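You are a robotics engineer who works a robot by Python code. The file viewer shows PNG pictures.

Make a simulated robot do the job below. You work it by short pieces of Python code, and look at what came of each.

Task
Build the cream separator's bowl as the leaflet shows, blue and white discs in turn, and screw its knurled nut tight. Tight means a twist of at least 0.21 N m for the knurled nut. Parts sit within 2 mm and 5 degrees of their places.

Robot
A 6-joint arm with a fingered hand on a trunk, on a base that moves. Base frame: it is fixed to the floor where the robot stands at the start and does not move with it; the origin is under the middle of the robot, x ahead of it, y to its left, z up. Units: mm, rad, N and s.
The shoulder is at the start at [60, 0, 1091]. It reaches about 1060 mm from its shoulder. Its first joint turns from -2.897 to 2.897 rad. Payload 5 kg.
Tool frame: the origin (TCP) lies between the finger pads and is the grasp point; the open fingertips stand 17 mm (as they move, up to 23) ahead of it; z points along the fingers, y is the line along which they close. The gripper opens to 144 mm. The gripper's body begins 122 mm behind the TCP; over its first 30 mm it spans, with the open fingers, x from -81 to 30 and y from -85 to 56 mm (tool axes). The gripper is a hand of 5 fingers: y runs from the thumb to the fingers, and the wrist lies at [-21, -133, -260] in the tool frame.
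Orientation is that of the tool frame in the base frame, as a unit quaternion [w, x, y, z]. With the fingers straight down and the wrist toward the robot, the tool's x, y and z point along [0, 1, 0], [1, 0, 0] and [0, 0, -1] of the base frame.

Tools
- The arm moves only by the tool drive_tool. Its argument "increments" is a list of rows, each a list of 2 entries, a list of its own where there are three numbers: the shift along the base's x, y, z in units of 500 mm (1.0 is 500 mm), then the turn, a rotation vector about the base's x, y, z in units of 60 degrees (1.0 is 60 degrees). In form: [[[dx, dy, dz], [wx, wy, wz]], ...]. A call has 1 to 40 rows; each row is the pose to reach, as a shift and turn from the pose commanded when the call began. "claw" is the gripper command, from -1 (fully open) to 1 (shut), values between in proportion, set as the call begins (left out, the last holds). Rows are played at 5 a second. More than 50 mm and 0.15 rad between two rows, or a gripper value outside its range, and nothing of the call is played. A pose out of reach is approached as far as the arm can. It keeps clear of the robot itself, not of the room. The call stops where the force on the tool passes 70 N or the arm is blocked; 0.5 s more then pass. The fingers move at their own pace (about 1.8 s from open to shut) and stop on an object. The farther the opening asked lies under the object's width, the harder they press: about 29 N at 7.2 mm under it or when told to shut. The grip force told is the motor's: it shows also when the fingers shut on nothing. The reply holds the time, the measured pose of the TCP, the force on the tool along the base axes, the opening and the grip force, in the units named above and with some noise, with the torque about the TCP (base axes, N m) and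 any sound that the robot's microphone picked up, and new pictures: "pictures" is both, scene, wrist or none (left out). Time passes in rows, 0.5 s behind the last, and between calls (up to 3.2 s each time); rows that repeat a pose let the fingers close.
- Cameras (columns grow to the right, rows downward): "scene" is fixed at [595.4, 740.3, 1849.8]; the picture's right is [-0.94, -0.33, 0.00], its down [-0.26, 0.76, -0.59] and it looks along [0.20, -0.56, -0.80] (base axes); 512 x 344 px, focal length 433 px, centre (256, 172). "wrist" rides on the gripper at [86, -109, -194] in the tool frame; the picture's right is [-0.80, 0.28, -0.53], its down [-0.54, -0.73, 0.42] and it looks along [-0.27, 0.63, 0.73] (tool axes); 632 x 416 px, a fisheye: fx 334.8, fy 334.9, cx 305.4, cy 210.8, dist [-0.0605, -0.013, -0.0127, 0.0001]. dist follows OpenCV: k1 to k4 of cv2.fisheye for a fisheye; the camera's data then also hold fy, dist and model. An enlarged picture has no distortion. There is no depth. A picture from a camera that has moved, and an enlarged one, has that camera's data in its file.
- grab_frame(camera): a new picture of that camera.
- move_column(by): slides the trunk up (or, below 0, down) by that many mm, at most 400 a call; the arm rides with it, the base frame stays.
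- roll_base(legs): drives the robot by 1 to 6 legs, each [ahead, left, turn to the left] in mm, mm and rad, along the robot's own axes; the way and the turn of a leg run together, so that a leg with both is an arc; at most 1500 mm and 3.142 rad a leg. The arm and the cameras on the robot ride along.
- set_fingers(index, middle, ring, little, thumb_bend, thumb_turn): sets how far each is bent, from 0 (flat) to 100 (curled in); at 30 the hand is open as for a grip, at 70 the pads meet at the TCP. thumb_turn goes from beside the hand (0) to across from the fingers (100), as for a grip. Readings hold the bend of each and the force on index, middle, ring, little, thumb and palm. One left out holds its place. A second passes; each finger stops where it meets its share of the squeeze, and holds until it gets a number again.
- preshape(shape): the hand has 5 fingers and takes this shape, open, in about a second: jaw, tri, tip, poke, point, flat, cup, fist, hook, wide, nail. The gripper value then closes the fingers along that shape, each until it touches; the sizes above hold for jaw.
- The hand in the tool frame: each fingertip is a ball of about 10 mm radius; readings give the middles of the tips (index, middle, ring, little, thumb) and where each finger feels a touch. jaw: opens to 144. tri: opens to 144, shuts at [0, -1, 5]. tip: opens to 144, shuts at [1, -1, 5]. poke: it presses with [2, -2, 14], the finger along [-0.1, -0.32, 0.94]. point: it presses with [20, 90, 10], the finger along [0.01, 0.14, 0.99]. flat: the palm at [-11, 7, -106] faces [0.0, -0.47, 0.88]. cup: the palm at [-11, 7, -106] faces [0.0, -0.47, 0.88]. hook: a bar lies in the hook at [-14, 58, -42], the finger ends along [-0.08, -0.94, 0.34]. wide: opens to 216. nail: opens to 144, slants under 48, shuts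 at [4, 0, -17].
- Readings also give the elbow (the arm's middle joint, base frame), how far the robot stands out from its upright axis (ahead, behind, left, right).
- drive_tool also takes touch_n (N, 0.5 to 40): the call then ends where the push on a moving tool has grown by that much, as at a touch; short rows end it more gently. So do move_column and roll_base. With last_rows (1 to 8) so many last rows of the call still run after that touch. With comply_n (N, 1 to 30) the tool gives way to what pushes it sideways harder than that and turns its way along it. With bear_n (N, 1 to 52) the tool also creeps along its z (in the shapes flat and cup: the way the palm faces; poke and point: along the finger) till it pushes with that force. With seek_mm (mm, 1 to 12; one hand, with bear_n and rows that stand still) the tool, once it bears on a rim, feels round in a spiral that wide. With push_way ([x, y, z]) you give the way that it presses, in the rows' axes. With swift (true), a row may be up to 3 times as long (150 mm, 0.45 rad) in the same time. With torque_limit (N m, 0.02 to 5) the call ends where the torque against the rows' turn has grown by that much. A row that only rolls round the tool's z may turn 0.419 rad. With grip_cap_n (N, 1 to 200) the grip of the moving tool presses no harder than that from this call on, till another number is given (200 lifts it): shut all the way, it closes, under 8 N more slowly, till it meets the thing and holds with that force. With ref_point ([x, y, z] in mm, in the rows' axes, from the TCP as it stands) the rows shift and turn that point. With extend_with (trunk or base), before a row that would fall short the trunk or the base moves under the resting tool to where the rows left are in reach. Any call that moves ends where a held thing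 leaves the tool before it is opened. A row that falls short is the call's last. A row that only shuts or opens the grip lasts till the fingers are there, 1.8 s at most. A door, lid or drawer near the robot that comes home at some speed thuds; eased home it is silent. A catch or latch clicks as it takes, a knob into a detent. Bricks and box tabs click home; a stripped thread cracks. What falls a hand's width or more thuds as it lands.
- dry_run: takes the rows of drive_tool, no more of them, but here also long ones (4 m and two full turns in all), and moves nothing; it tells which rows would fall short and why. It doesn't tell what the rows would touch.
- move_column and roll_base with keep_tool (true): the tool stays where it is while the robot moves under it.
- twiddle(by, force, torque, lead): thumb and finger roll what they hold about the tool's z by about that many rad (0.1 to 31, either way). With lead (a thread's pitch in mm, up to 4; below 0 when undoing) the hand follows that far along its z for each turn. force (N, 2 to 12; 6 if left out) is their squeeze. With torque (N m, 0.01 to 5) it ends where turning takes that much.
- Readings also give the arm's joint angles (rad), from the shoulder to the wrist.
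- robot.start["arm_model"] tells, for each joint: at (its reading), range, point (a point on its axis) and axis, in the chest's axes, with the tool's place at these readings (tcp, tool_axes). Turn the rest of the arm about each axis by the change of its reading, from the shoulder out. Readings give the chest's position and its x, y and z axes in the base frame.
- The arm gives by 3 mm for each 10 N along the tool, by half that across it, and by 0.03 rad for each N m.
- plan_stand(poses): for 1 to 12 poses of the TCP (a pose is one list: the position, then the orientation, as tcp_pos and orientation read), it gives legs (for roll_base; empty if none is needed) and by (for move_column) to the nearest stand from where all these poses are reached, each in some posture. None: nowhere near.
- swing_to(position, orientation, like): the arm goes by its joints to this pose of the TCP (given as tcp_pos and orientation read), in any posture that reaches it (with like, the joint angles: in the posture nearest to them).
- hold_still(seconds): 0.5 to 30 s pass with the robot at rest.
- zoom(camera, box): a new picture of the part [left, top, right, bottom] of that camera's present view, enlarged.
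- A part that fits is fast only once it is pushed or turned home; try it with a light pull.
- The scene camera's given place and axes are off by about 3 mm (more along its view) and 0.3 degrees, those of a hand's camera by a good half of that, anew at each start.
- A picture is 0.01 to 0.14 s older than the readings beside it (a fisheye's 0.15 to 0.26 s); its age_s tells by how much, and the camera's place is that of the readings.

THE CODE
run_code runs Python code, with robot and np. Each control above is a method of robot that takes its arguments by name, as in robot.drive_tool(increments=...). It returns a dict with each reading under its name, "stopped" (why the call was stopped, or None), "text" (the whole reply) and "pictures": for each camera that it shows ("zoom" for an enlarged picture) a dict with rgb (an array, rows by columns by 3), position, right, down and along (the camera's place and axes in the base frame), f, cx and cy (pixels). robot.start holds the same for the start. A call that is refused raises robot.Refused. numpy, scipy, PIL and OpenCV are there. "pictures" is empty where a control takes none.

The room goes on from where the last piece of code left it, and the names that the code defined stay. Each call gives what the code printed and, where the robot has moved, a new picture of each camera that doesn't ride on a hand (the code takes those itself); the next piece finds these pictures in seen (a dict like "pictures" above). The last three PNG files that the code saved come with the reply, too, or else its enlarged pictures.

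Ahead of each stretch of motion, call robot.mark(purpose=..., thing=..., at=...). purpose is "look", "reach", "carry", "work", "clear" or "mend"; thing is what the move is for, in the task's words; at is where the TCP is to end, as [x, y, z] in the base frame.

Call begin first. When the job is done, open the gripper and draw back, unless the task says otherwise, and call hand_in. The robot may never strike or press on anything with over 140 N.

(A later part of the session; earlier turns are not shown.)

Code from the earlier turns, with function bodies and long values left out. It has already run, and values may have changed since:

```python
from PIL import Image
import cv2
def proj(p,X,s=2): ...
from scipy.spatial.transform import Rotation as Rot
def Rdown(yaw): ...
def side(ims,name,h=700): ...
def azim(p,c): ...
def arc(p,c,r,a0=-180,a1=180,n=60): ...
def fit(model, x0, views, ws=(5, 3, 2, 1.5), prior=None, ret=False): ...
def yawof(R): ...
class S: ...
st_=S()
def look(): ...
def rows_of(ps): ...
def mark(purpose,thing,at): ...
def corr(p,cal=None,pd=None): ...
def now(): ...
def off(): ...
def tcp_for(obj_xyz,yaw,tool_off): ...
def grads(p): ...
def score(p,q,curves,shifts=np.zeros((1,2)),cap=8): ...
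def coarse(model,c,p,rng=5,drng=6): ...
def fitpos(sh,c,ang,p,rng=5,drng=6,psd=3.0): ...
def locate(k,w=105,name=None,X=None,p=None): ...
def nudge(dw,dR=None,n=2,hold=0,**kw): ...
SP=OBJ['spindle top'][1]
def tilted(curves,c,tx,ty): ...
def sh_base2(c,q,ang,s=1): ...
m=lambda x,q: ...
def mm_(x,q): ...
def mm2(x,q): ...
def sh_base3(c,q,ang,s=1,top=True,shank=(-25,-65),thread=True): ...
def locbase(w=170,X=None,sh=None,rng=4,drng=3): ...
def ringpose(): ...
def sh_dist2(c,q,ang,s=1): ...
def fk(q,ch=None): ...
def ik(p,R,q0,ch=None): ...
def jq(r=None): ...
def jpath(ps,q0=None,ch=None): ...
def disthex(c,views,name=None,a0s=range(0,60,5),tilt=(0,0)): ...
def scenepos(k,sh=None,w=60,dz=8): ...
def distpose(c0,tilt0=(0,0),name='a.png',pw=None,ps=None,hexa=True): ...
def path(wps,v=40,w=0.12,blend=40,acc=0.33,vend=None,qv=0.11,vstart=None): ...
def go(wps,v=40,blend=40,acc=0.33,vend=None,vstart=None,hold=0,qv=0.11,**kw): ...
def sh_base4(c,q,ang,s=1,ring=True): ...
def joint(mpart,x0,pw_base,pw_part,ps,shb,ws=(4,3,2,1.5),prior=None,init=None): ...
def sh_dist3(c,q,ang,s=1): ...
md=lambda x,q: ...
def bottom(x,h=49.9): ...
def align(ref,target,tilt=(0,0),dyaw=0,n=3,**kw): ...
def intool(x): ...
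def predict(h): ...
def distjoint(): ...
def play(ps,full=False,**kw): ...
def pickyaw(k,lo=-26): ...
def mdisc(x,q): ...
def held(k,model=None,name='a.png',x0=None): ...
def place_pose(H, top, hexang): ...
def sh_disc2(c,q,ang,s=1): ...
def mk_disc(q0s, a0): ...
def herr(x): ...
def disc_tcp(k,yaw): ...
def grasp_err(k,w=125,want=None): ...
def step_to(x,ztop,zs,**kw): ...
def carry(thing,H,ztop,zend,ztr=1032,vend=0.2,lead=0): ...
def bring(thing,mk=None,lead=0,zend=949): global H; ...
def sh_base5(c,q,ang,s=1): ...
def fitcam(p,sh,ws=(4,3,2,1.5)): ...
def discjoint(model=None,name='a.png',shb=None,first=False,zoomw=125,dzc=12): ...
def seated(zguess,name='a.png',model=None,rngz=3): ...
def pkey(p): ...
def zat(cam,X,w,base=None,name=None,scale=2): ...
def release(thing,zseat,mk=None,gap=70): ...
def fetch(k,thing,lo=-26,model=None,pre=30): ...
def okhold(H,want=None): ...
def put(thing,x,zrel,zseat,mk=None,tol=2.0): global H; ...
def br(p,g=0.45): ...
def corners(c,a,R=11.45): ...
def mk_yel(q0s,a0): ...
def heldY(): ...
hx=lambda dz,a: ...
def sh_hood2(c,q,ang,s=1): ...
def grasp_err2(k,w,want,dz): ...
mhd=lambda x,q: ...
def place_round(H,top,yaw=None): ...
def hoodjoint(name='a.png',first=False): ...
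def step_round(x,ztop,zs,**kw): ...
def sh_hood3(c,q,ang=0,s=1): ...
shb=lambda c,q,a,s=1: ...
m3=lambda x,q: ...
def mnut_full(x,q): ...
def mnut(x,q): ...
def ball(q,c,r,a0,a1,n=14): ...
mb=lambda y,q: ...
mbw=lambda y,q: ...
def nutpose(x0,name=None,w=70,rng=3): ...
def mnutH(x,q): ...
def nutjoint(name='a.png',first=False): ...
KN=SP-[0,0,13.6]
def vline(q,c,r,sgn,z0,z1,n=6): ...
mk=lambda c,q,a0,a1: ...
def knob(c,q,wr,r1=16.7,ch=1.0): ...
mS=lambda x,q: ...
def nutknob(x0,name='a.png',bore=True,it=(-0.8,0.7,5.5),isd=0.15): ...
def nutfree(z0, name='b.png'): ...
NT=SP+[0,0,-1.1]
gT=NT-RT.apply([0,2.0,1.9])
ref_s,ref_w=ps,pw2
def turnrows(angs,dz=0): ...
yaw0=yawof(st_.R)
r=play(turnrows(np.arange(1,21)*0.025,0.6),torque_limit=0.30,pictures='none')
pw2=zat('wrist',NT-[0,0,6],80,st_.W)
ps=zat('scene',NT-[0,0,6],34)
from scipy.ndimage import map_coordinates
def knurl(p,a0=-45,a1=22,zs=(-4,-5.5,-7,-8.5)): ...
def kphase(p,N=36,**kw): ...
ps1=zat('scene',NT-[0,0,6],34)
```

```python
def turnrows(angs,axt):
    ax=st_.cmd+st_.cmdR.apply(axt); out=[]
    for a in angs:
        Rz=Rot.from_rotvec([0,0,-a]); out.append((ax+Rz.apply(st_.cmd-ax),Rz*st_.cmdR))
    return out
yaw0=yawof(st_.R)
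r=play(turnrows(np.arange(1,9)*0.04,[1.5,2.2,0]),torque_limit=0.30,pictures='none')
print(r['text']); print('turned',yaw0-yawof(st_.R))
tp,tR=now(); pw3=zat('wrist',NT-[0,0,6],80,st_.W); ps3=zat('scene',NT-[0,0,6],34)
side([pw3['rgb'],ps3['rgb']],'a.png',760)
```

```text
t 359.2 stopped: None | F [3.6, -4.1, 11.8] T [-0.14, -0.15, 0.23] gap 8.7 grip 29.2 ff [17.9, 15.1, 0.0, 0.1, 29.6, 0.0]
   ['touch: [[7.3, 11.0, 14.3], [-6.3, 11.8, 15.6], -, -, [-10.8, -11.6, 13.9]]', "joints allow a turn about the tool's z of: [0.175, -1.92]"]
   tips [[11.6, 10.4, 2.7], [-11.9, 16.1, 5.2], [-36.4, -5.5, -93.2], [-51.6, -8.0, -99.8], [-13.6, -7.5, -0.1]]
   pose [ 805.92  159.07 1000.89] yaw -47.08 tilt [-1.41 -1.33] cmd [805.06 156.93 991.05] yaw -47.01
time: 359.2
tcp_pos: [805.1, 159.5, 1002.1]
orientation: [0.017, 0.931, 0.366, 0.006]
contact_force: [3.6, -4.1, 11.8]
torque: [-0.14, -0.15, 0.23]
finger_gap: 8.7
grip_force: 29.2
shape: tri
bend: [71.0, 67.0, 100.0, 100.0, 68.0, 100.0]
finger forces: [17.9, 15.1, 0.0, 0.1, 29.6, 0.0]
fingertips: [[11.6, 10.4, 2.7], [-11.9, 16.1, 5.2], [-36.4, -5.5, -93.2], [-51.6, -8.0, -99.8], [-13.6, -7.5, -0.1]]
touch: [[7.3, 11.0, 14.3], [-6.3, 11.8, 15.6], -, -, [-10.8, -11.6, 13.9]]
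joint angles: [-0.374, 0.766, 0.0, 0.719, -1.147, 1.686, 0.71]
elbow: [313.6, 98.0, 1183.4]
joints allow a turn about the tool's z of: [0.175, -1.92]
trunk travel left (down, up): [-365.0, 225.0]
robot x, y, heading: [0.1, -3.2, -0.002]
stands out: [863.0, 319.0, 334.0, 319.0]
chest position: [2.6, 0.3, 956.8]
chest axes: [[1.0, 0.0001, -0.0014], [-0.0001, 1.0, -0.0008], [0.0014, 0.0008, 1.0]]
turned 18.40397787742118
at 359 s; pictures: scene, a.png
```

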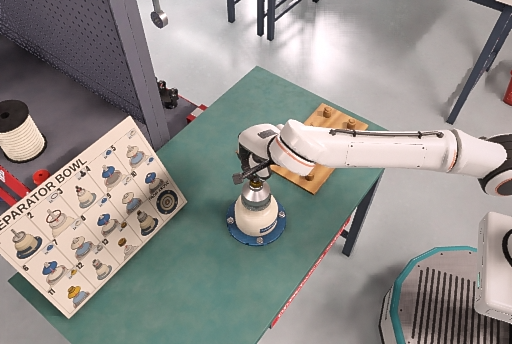

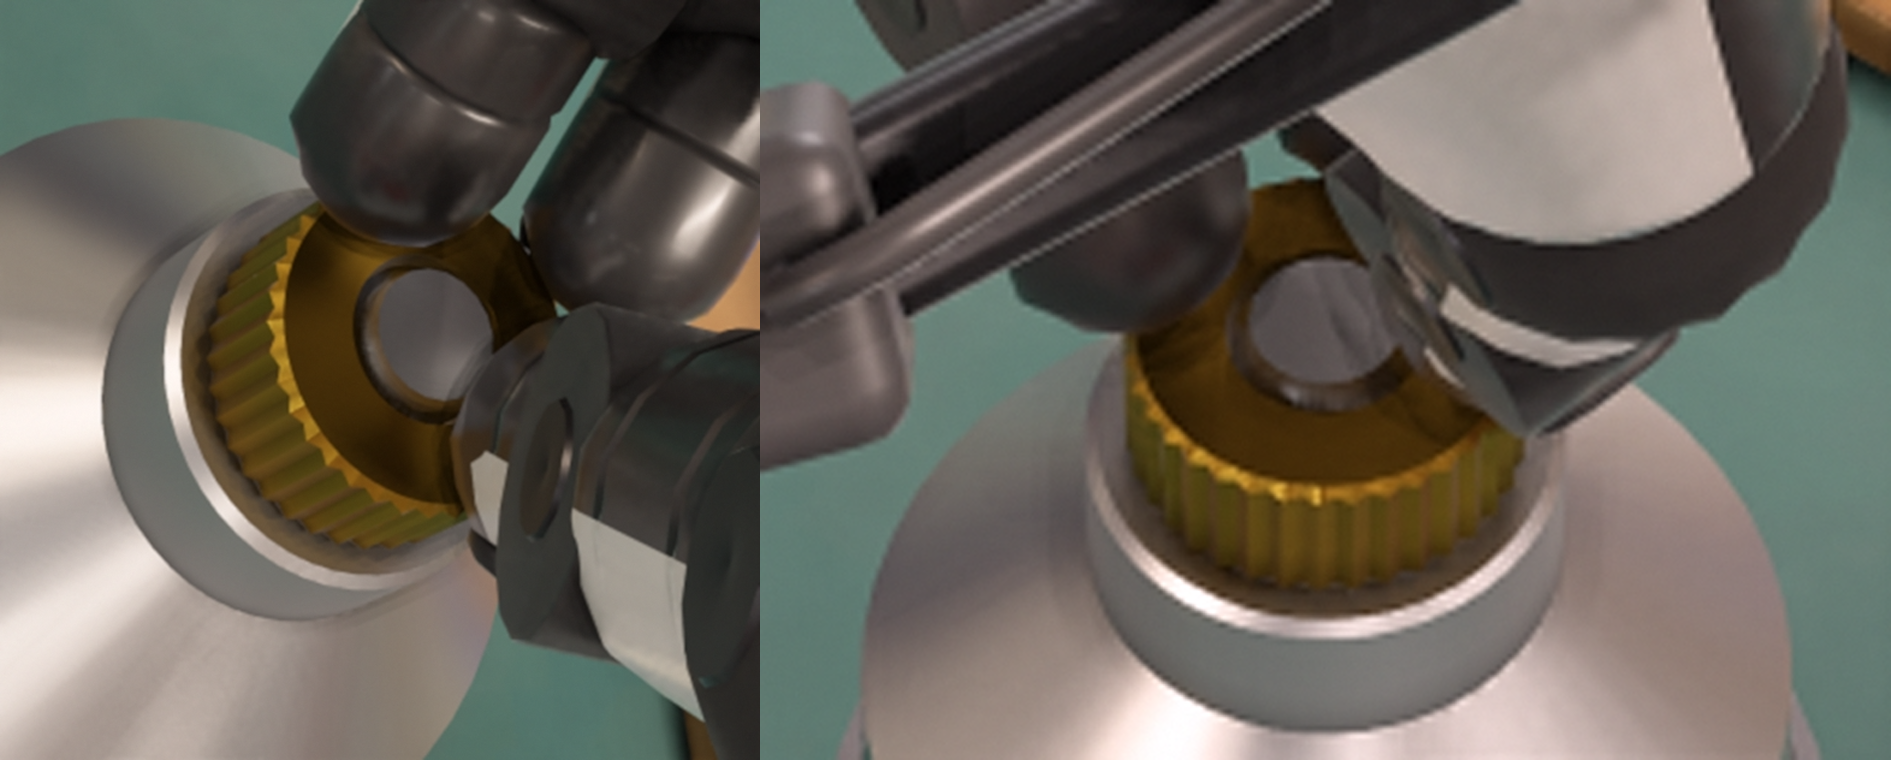

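```python
ps4=zat('scene',NT-[0,0,6],34)
def edgeprof(p,a0=-40,a1=20):
    # brightness along the toothed top edge, relative to the nut's own fitted centre
    q=corr(p); m=lambda c,q:[arc(q,c,7.27,-80,30,14),arc(q,c,14.14,-50,15,10)]
    c,s_=fit(m,NT,[p],ws=(3,2),prior=lambda c:(c-NT)/0.5)
    return c-NT,s_
for n,p_ in (('before',ref_s),('stroke1',ps1),('stroke2',ps3),('stroke2b',ps4)):
    print(n,kphase(p_,32),kphase(p_,32,a0=-50,a1=-5),kphase(p_,32,zs=(-1.2,-1.5,-1.8)),edgeprof(p_))
side([ref_s['rgb'][140:300,170:340],ps1['rgb'][140:300,170:340],ps4['rgb'][140:300,170:340]],'a.png',600)
ims=[cv2.resize(p_['rgb'][195:270,170:340],None,fx=7,fy=4,interpolation=cv2.INTER_CUBIC) for p_ in (ref_s,ps1,ps4)]
Image.fromarray(np.clip(np.concatenate(ims,0)*1.6,0,255).astype(np.uint8)).save('b.png')
```

```text
before (np.float64(0.78), np.float64(0.75)) (np.float64(0.38), np.float64(0.8)) (np.float64(0.81), np.float64(1.64)) (array([ 0.12, -0.04,  0.03]), (0.38, 0.77, 26))
stroke1 (np.float64(-0.38), np.float64(0.8)) (np.float64(-1.06), np.float64(0.83)) (np.float64(-0.77), np.float64(1.6)) (array([ 0.24, -0.1 ,  0.08]), (0.43, 0.74, 27))
stroke2 (np.float64(-0.33), np.float64(0.69)) (np.float64(-0.77), np.float64(0.65)) (np.float64(-1.03), np.float64(1.4)) (array([ 0.19, -0.16,  0.11]), (0.39, 0.85, 26))
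stroke2b (np.float64(-0.4), np.float64(0.74)) (np.float64(-0.8), np.float64(0.72)) (np.float64(-1.01), np.float64(1.4)) (array([ 0.17, -0.15,  0.11]), (0.43, 0.77, 26))
at 359 s; pictures: a.png, b.png
```

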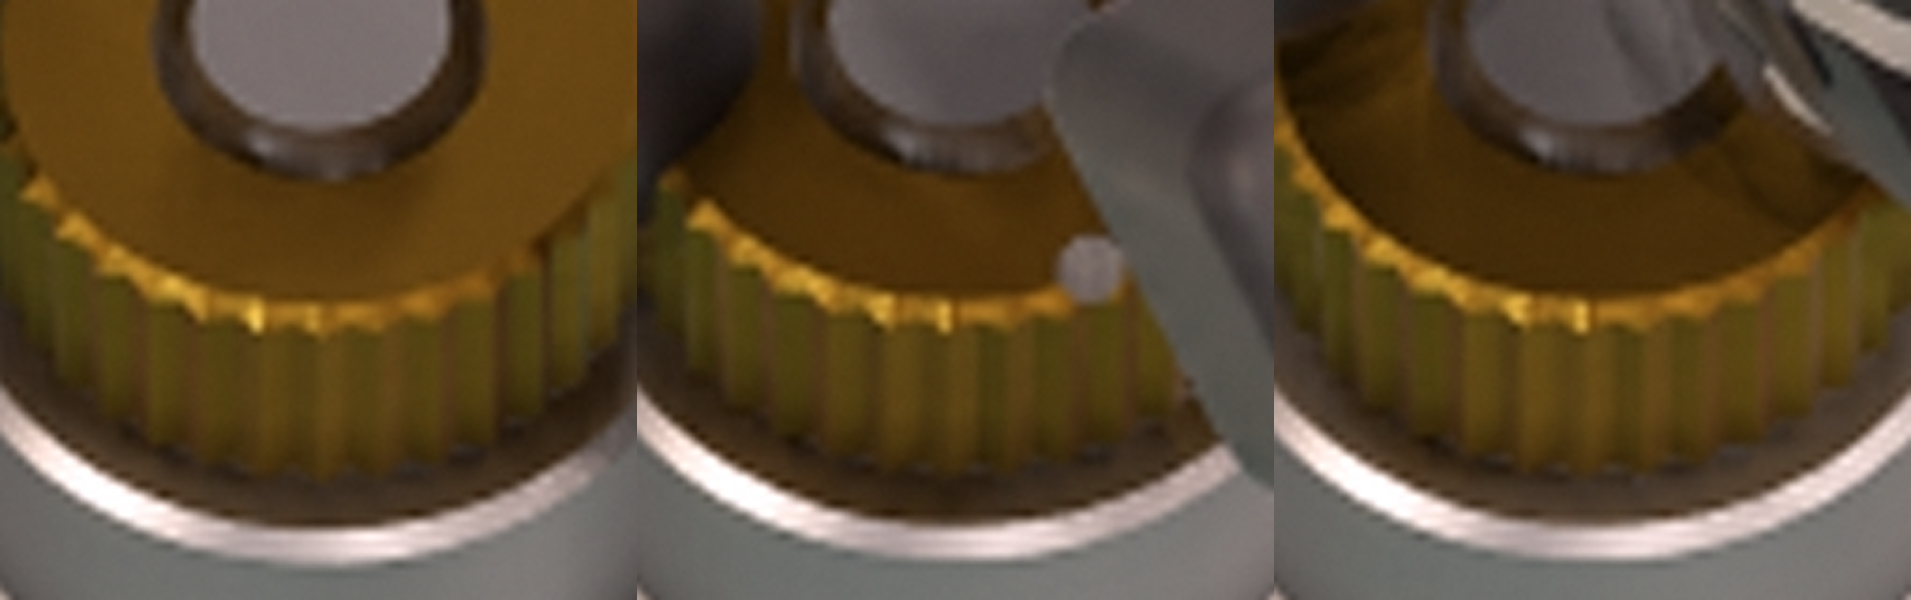

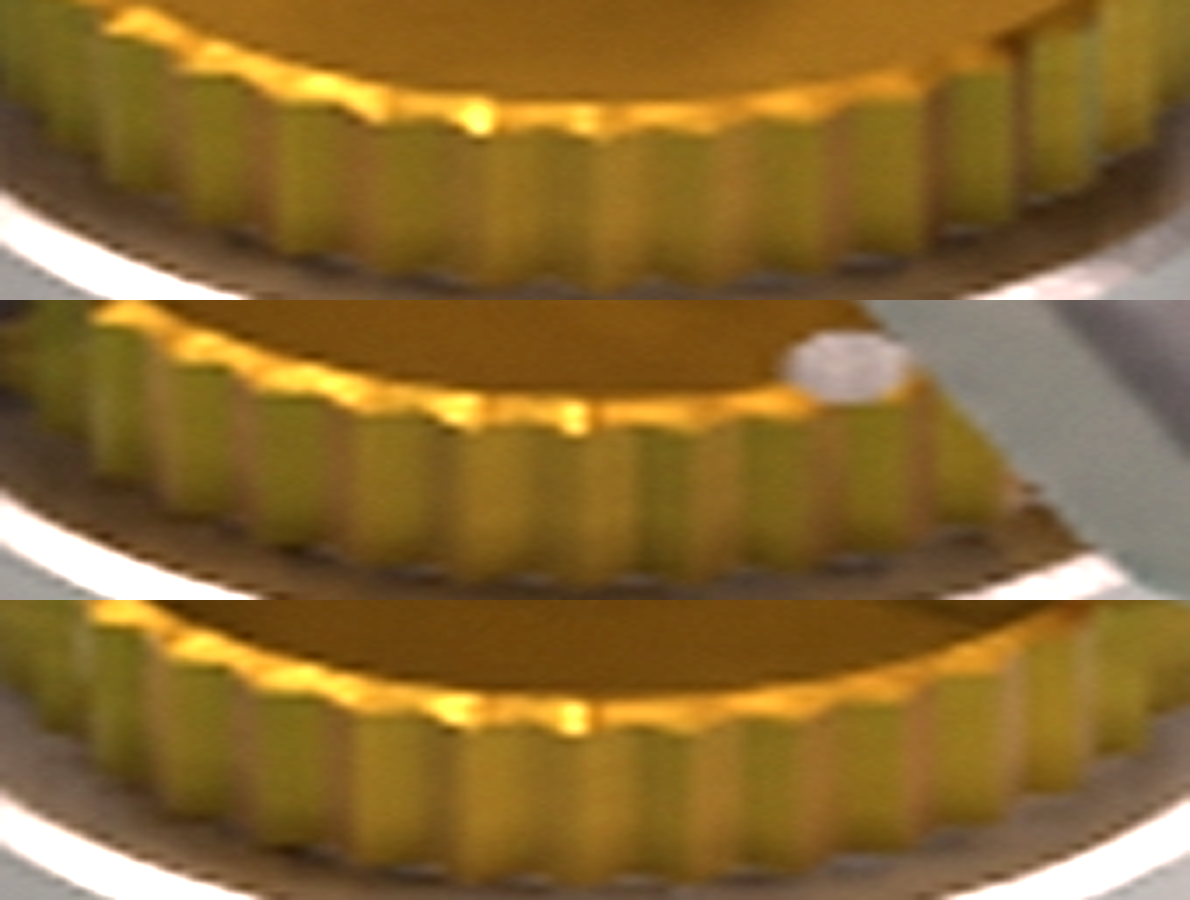

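```python
c00=st_.cmd.copy(); R00=st_.cmdR
end=np.array([690.,110.,1110.]); RE=Rdown(-15)
mark('clear','knurled nut',end)
head=[(c00+[0,0,z],R00) for z in (3,7,11)]
st_.cmd=head[-1][0]; rest=path([(c00+[0,0,80],R00),(end,RE)],v=36,blend=35,acc=0.3); st_.cmd=c00
print(len(rest),st_.Q[-1],abs(st_.Q[:,4]).min())
dr=robot.dry_run(increments=rows_of(head+rest)); print(dr['text'])
```

```text
14 [-0.25  0.18  1.31 -0.69  1.29  0.22] 1.2880757301162817
every row is in reach
fingertips at the last pose, as now bent (base frame): [[702.0, 123.0, 1109.0], [701.0, 99.0, 1108.0], [673.0, 81.0, 1206.0], [667.0, 66.0, 1213.0], [678.0, 104.0, 1113.0]]
at 359 s; pictures: scene
```

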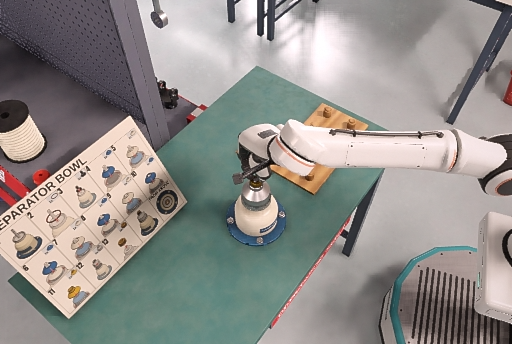

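```python
r=play(head+rest,claw=-1.0,pictures='none')
ps5=zat('scene',NT-[0,0,6],34); print('knurl',kphase(ps5,32),kphase(ps5,32,a0=-50,a1=-5))
pS=zat('scene',SP-[0,0,50],70)
look(); pw=locbase(170,SP-[0,0,70],sh=shb,rng=5,drng=3)
pW=zat('wrist',SP-[0,0,40],100,st_.W)
xh,sh_=fitpos(sh_hood3,KN,0,pS,3,0); print('hood top - SP (scene)',xh-SP,sh_)
xh2,sh2=fitpos(sh_hood3,KN,0,pW,3,0); print('hood top - SP (wrist)',xh2-SP,sh2)
side([pS['rgb'],pW['rgb']],'a.png',760)
Image.fromarray(cv2.resize(st_.W['rgb'],None,fx=2,fy=2,interpolation=cv2.INTER_CUBIC)).save('b.png')
```

```text
t 363.0 stopped: None | F [0.0, 0.1, 0.5] T [-0.04, -0.01, -0.01] gap 138.9 grip 0.0 ff [0.1, 0.1, 0.0, 0.0, 0.0, 0.0]
   ["joints allow a turn about the tool's z of: [1.047, -1.745]"]
   tips [[13.4, 82.0, 4.7], [-12.2, 82.1, 5.5], [-35.2, -9.4, -78.8], [-52.8, -12.2, -87.5], [0.1, -83.1, 3.4]]
   pose [ 689.47  115.93 1113.06] yaw -15.85 tilt [ 0.42 -0.06] cmd [ 690.  110. 1110.] yaw -15.00
knurl (np.float64(-0.76), np.float64(0.54)) (np.float64(-1.2), np.float64(0.52))
base in wrist [-0.23 -0.21 -0.16] (0.01, 1.0, 137) delta [ 0.84 -2.2   0.86]
hood top - SP (scene) [  0.34  -0.71 -15.11] (0.22, 0.87, 82)
hood top - SP (wrist) [  0.55  -0.07 -13.98] (0.23, 0.83, 76)
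at 363 s; pictures: scene, a.png, b.png
```

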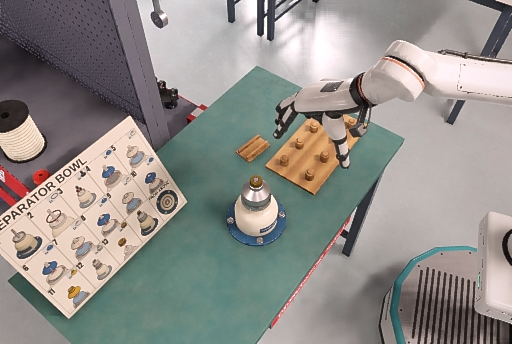

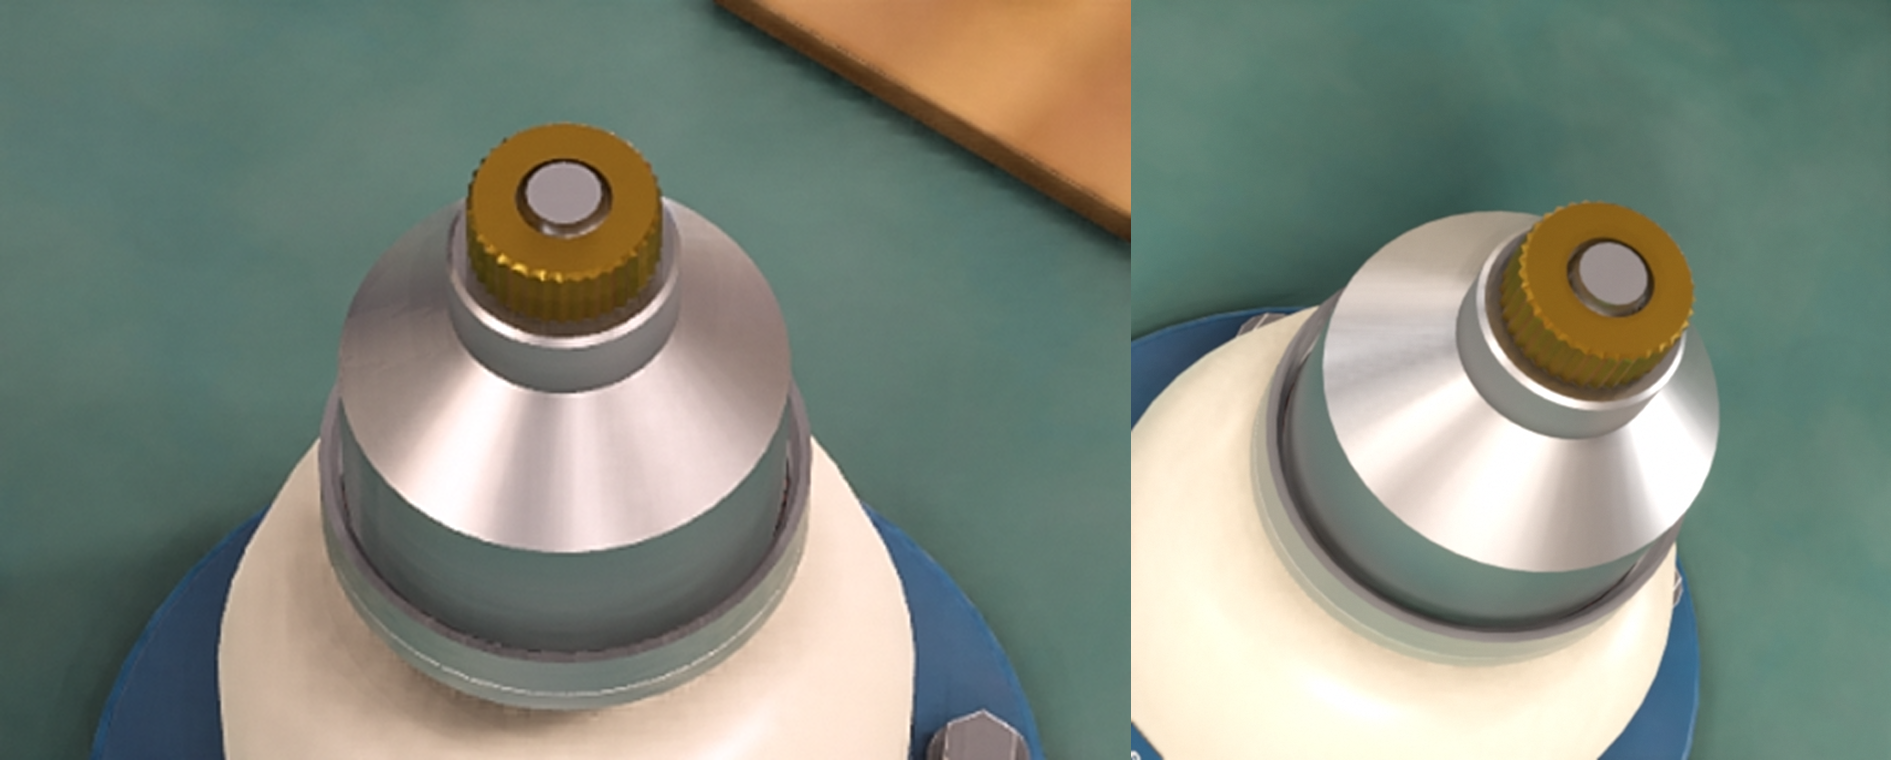

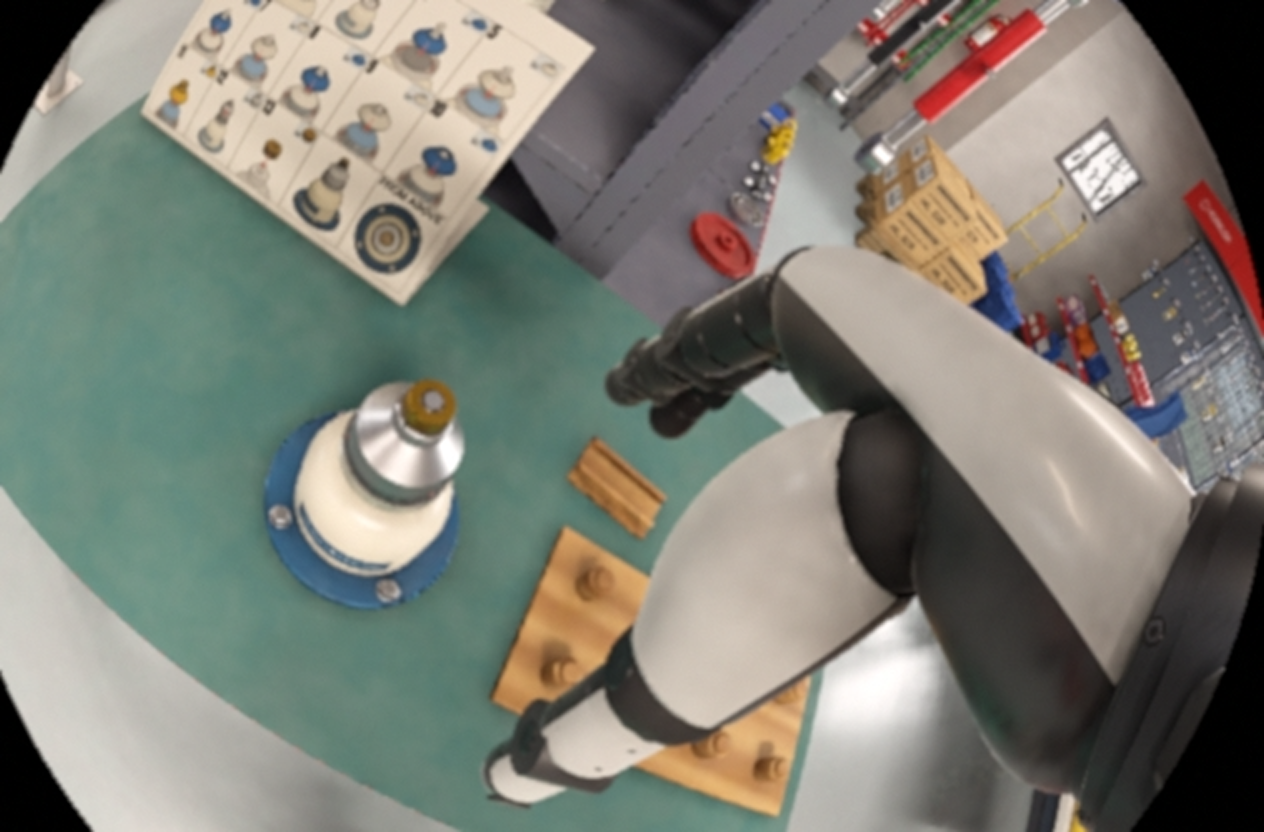

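```python
s0=robot.start['pictures']['scene']['rgb']; s1=robot.grab_frame(camera='scene')['pictures']['scene']['rgb']
side([s0,s1],'a.png',640)
lf=robot.zoom(camera='scene',box=[110,165,190,250])['pictures']['zoom']['rgb']
side([lf,ps5['rgb']],'b.png',650)
```

```text
at 363 s; pictures: a.png, b.png
```

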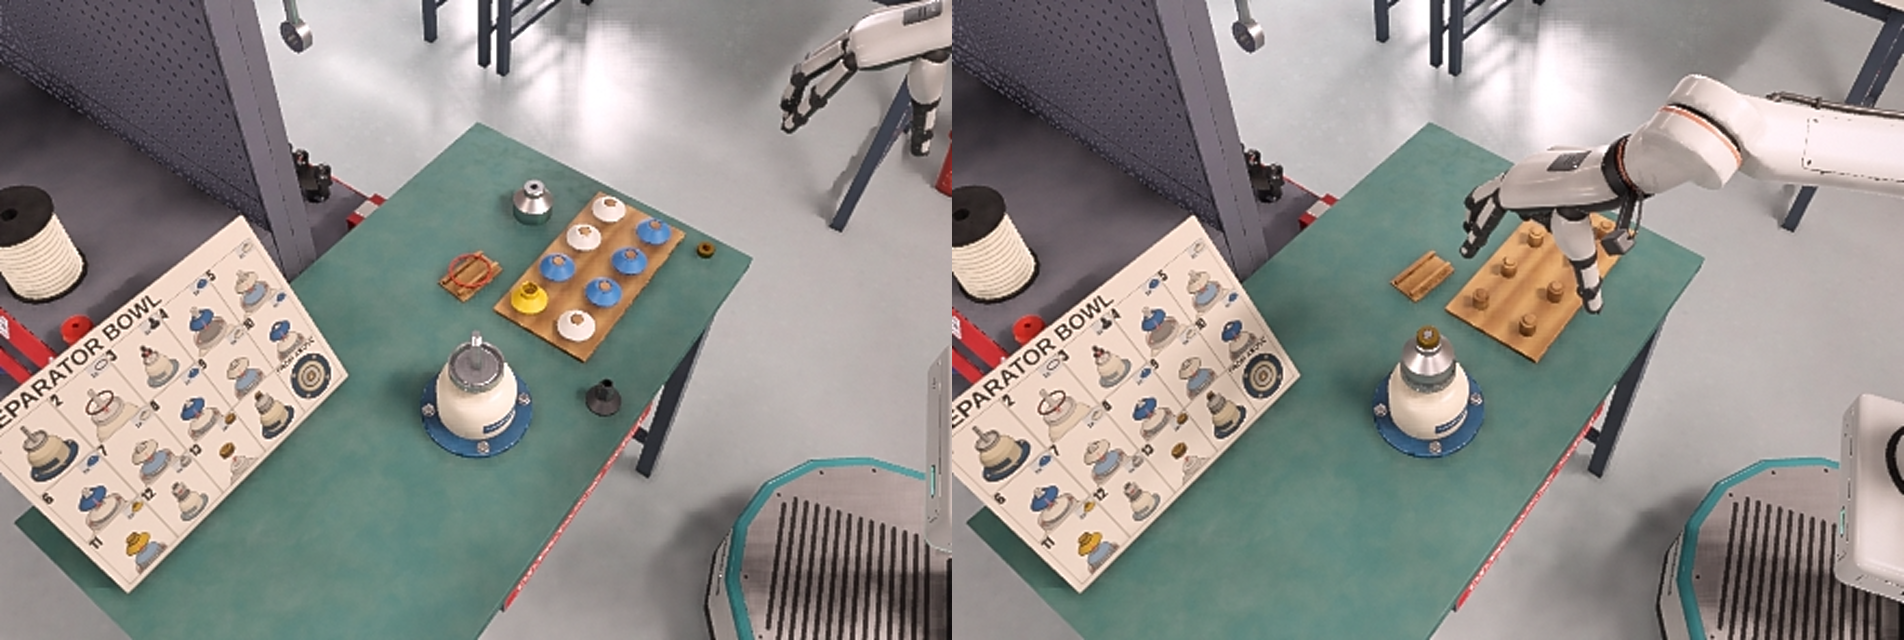

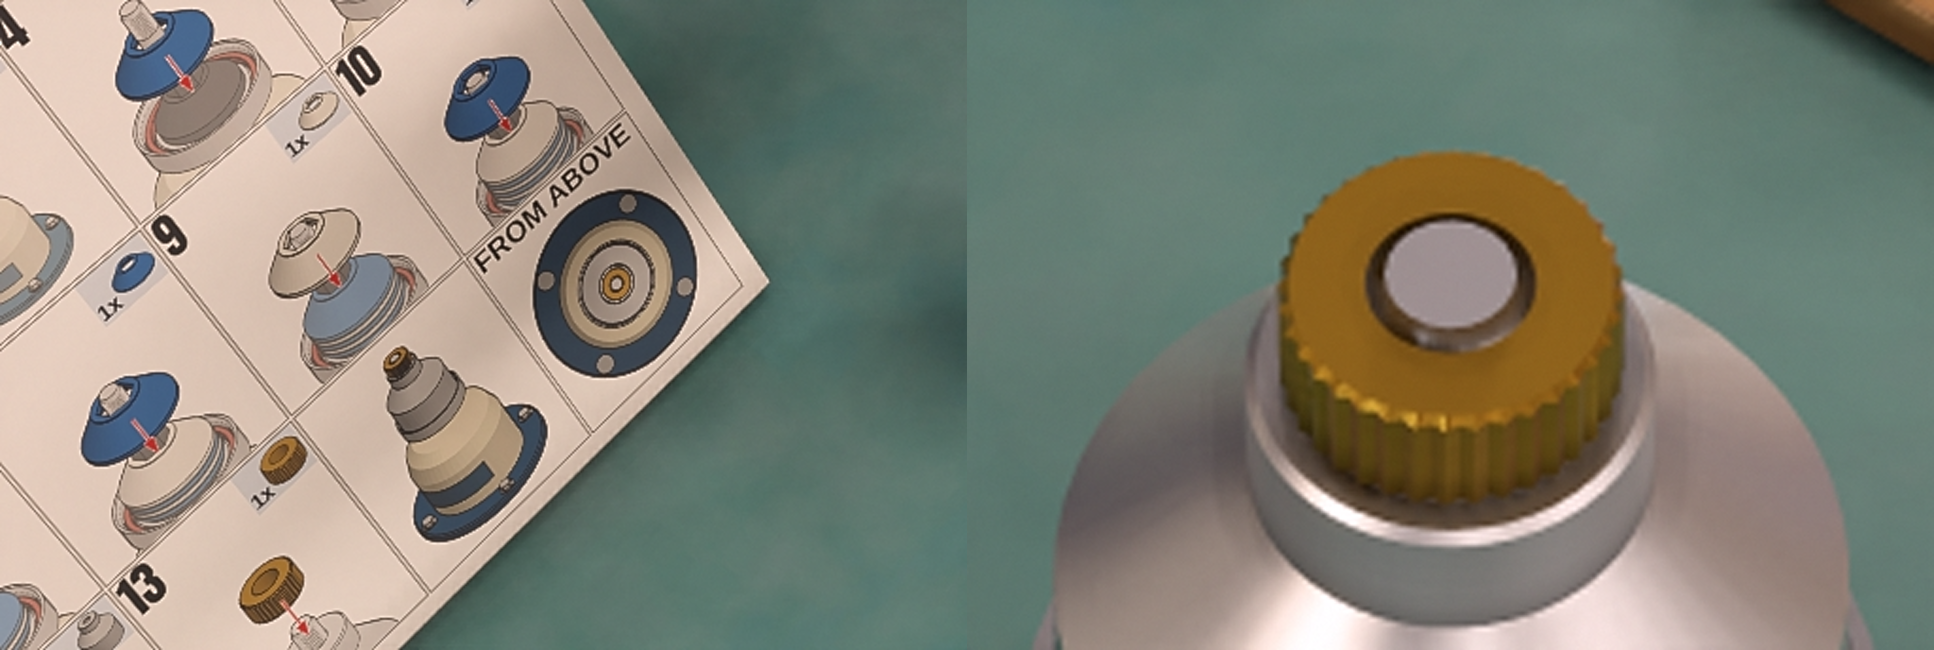

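Request:
hand_in()

```text
Handed in.
```

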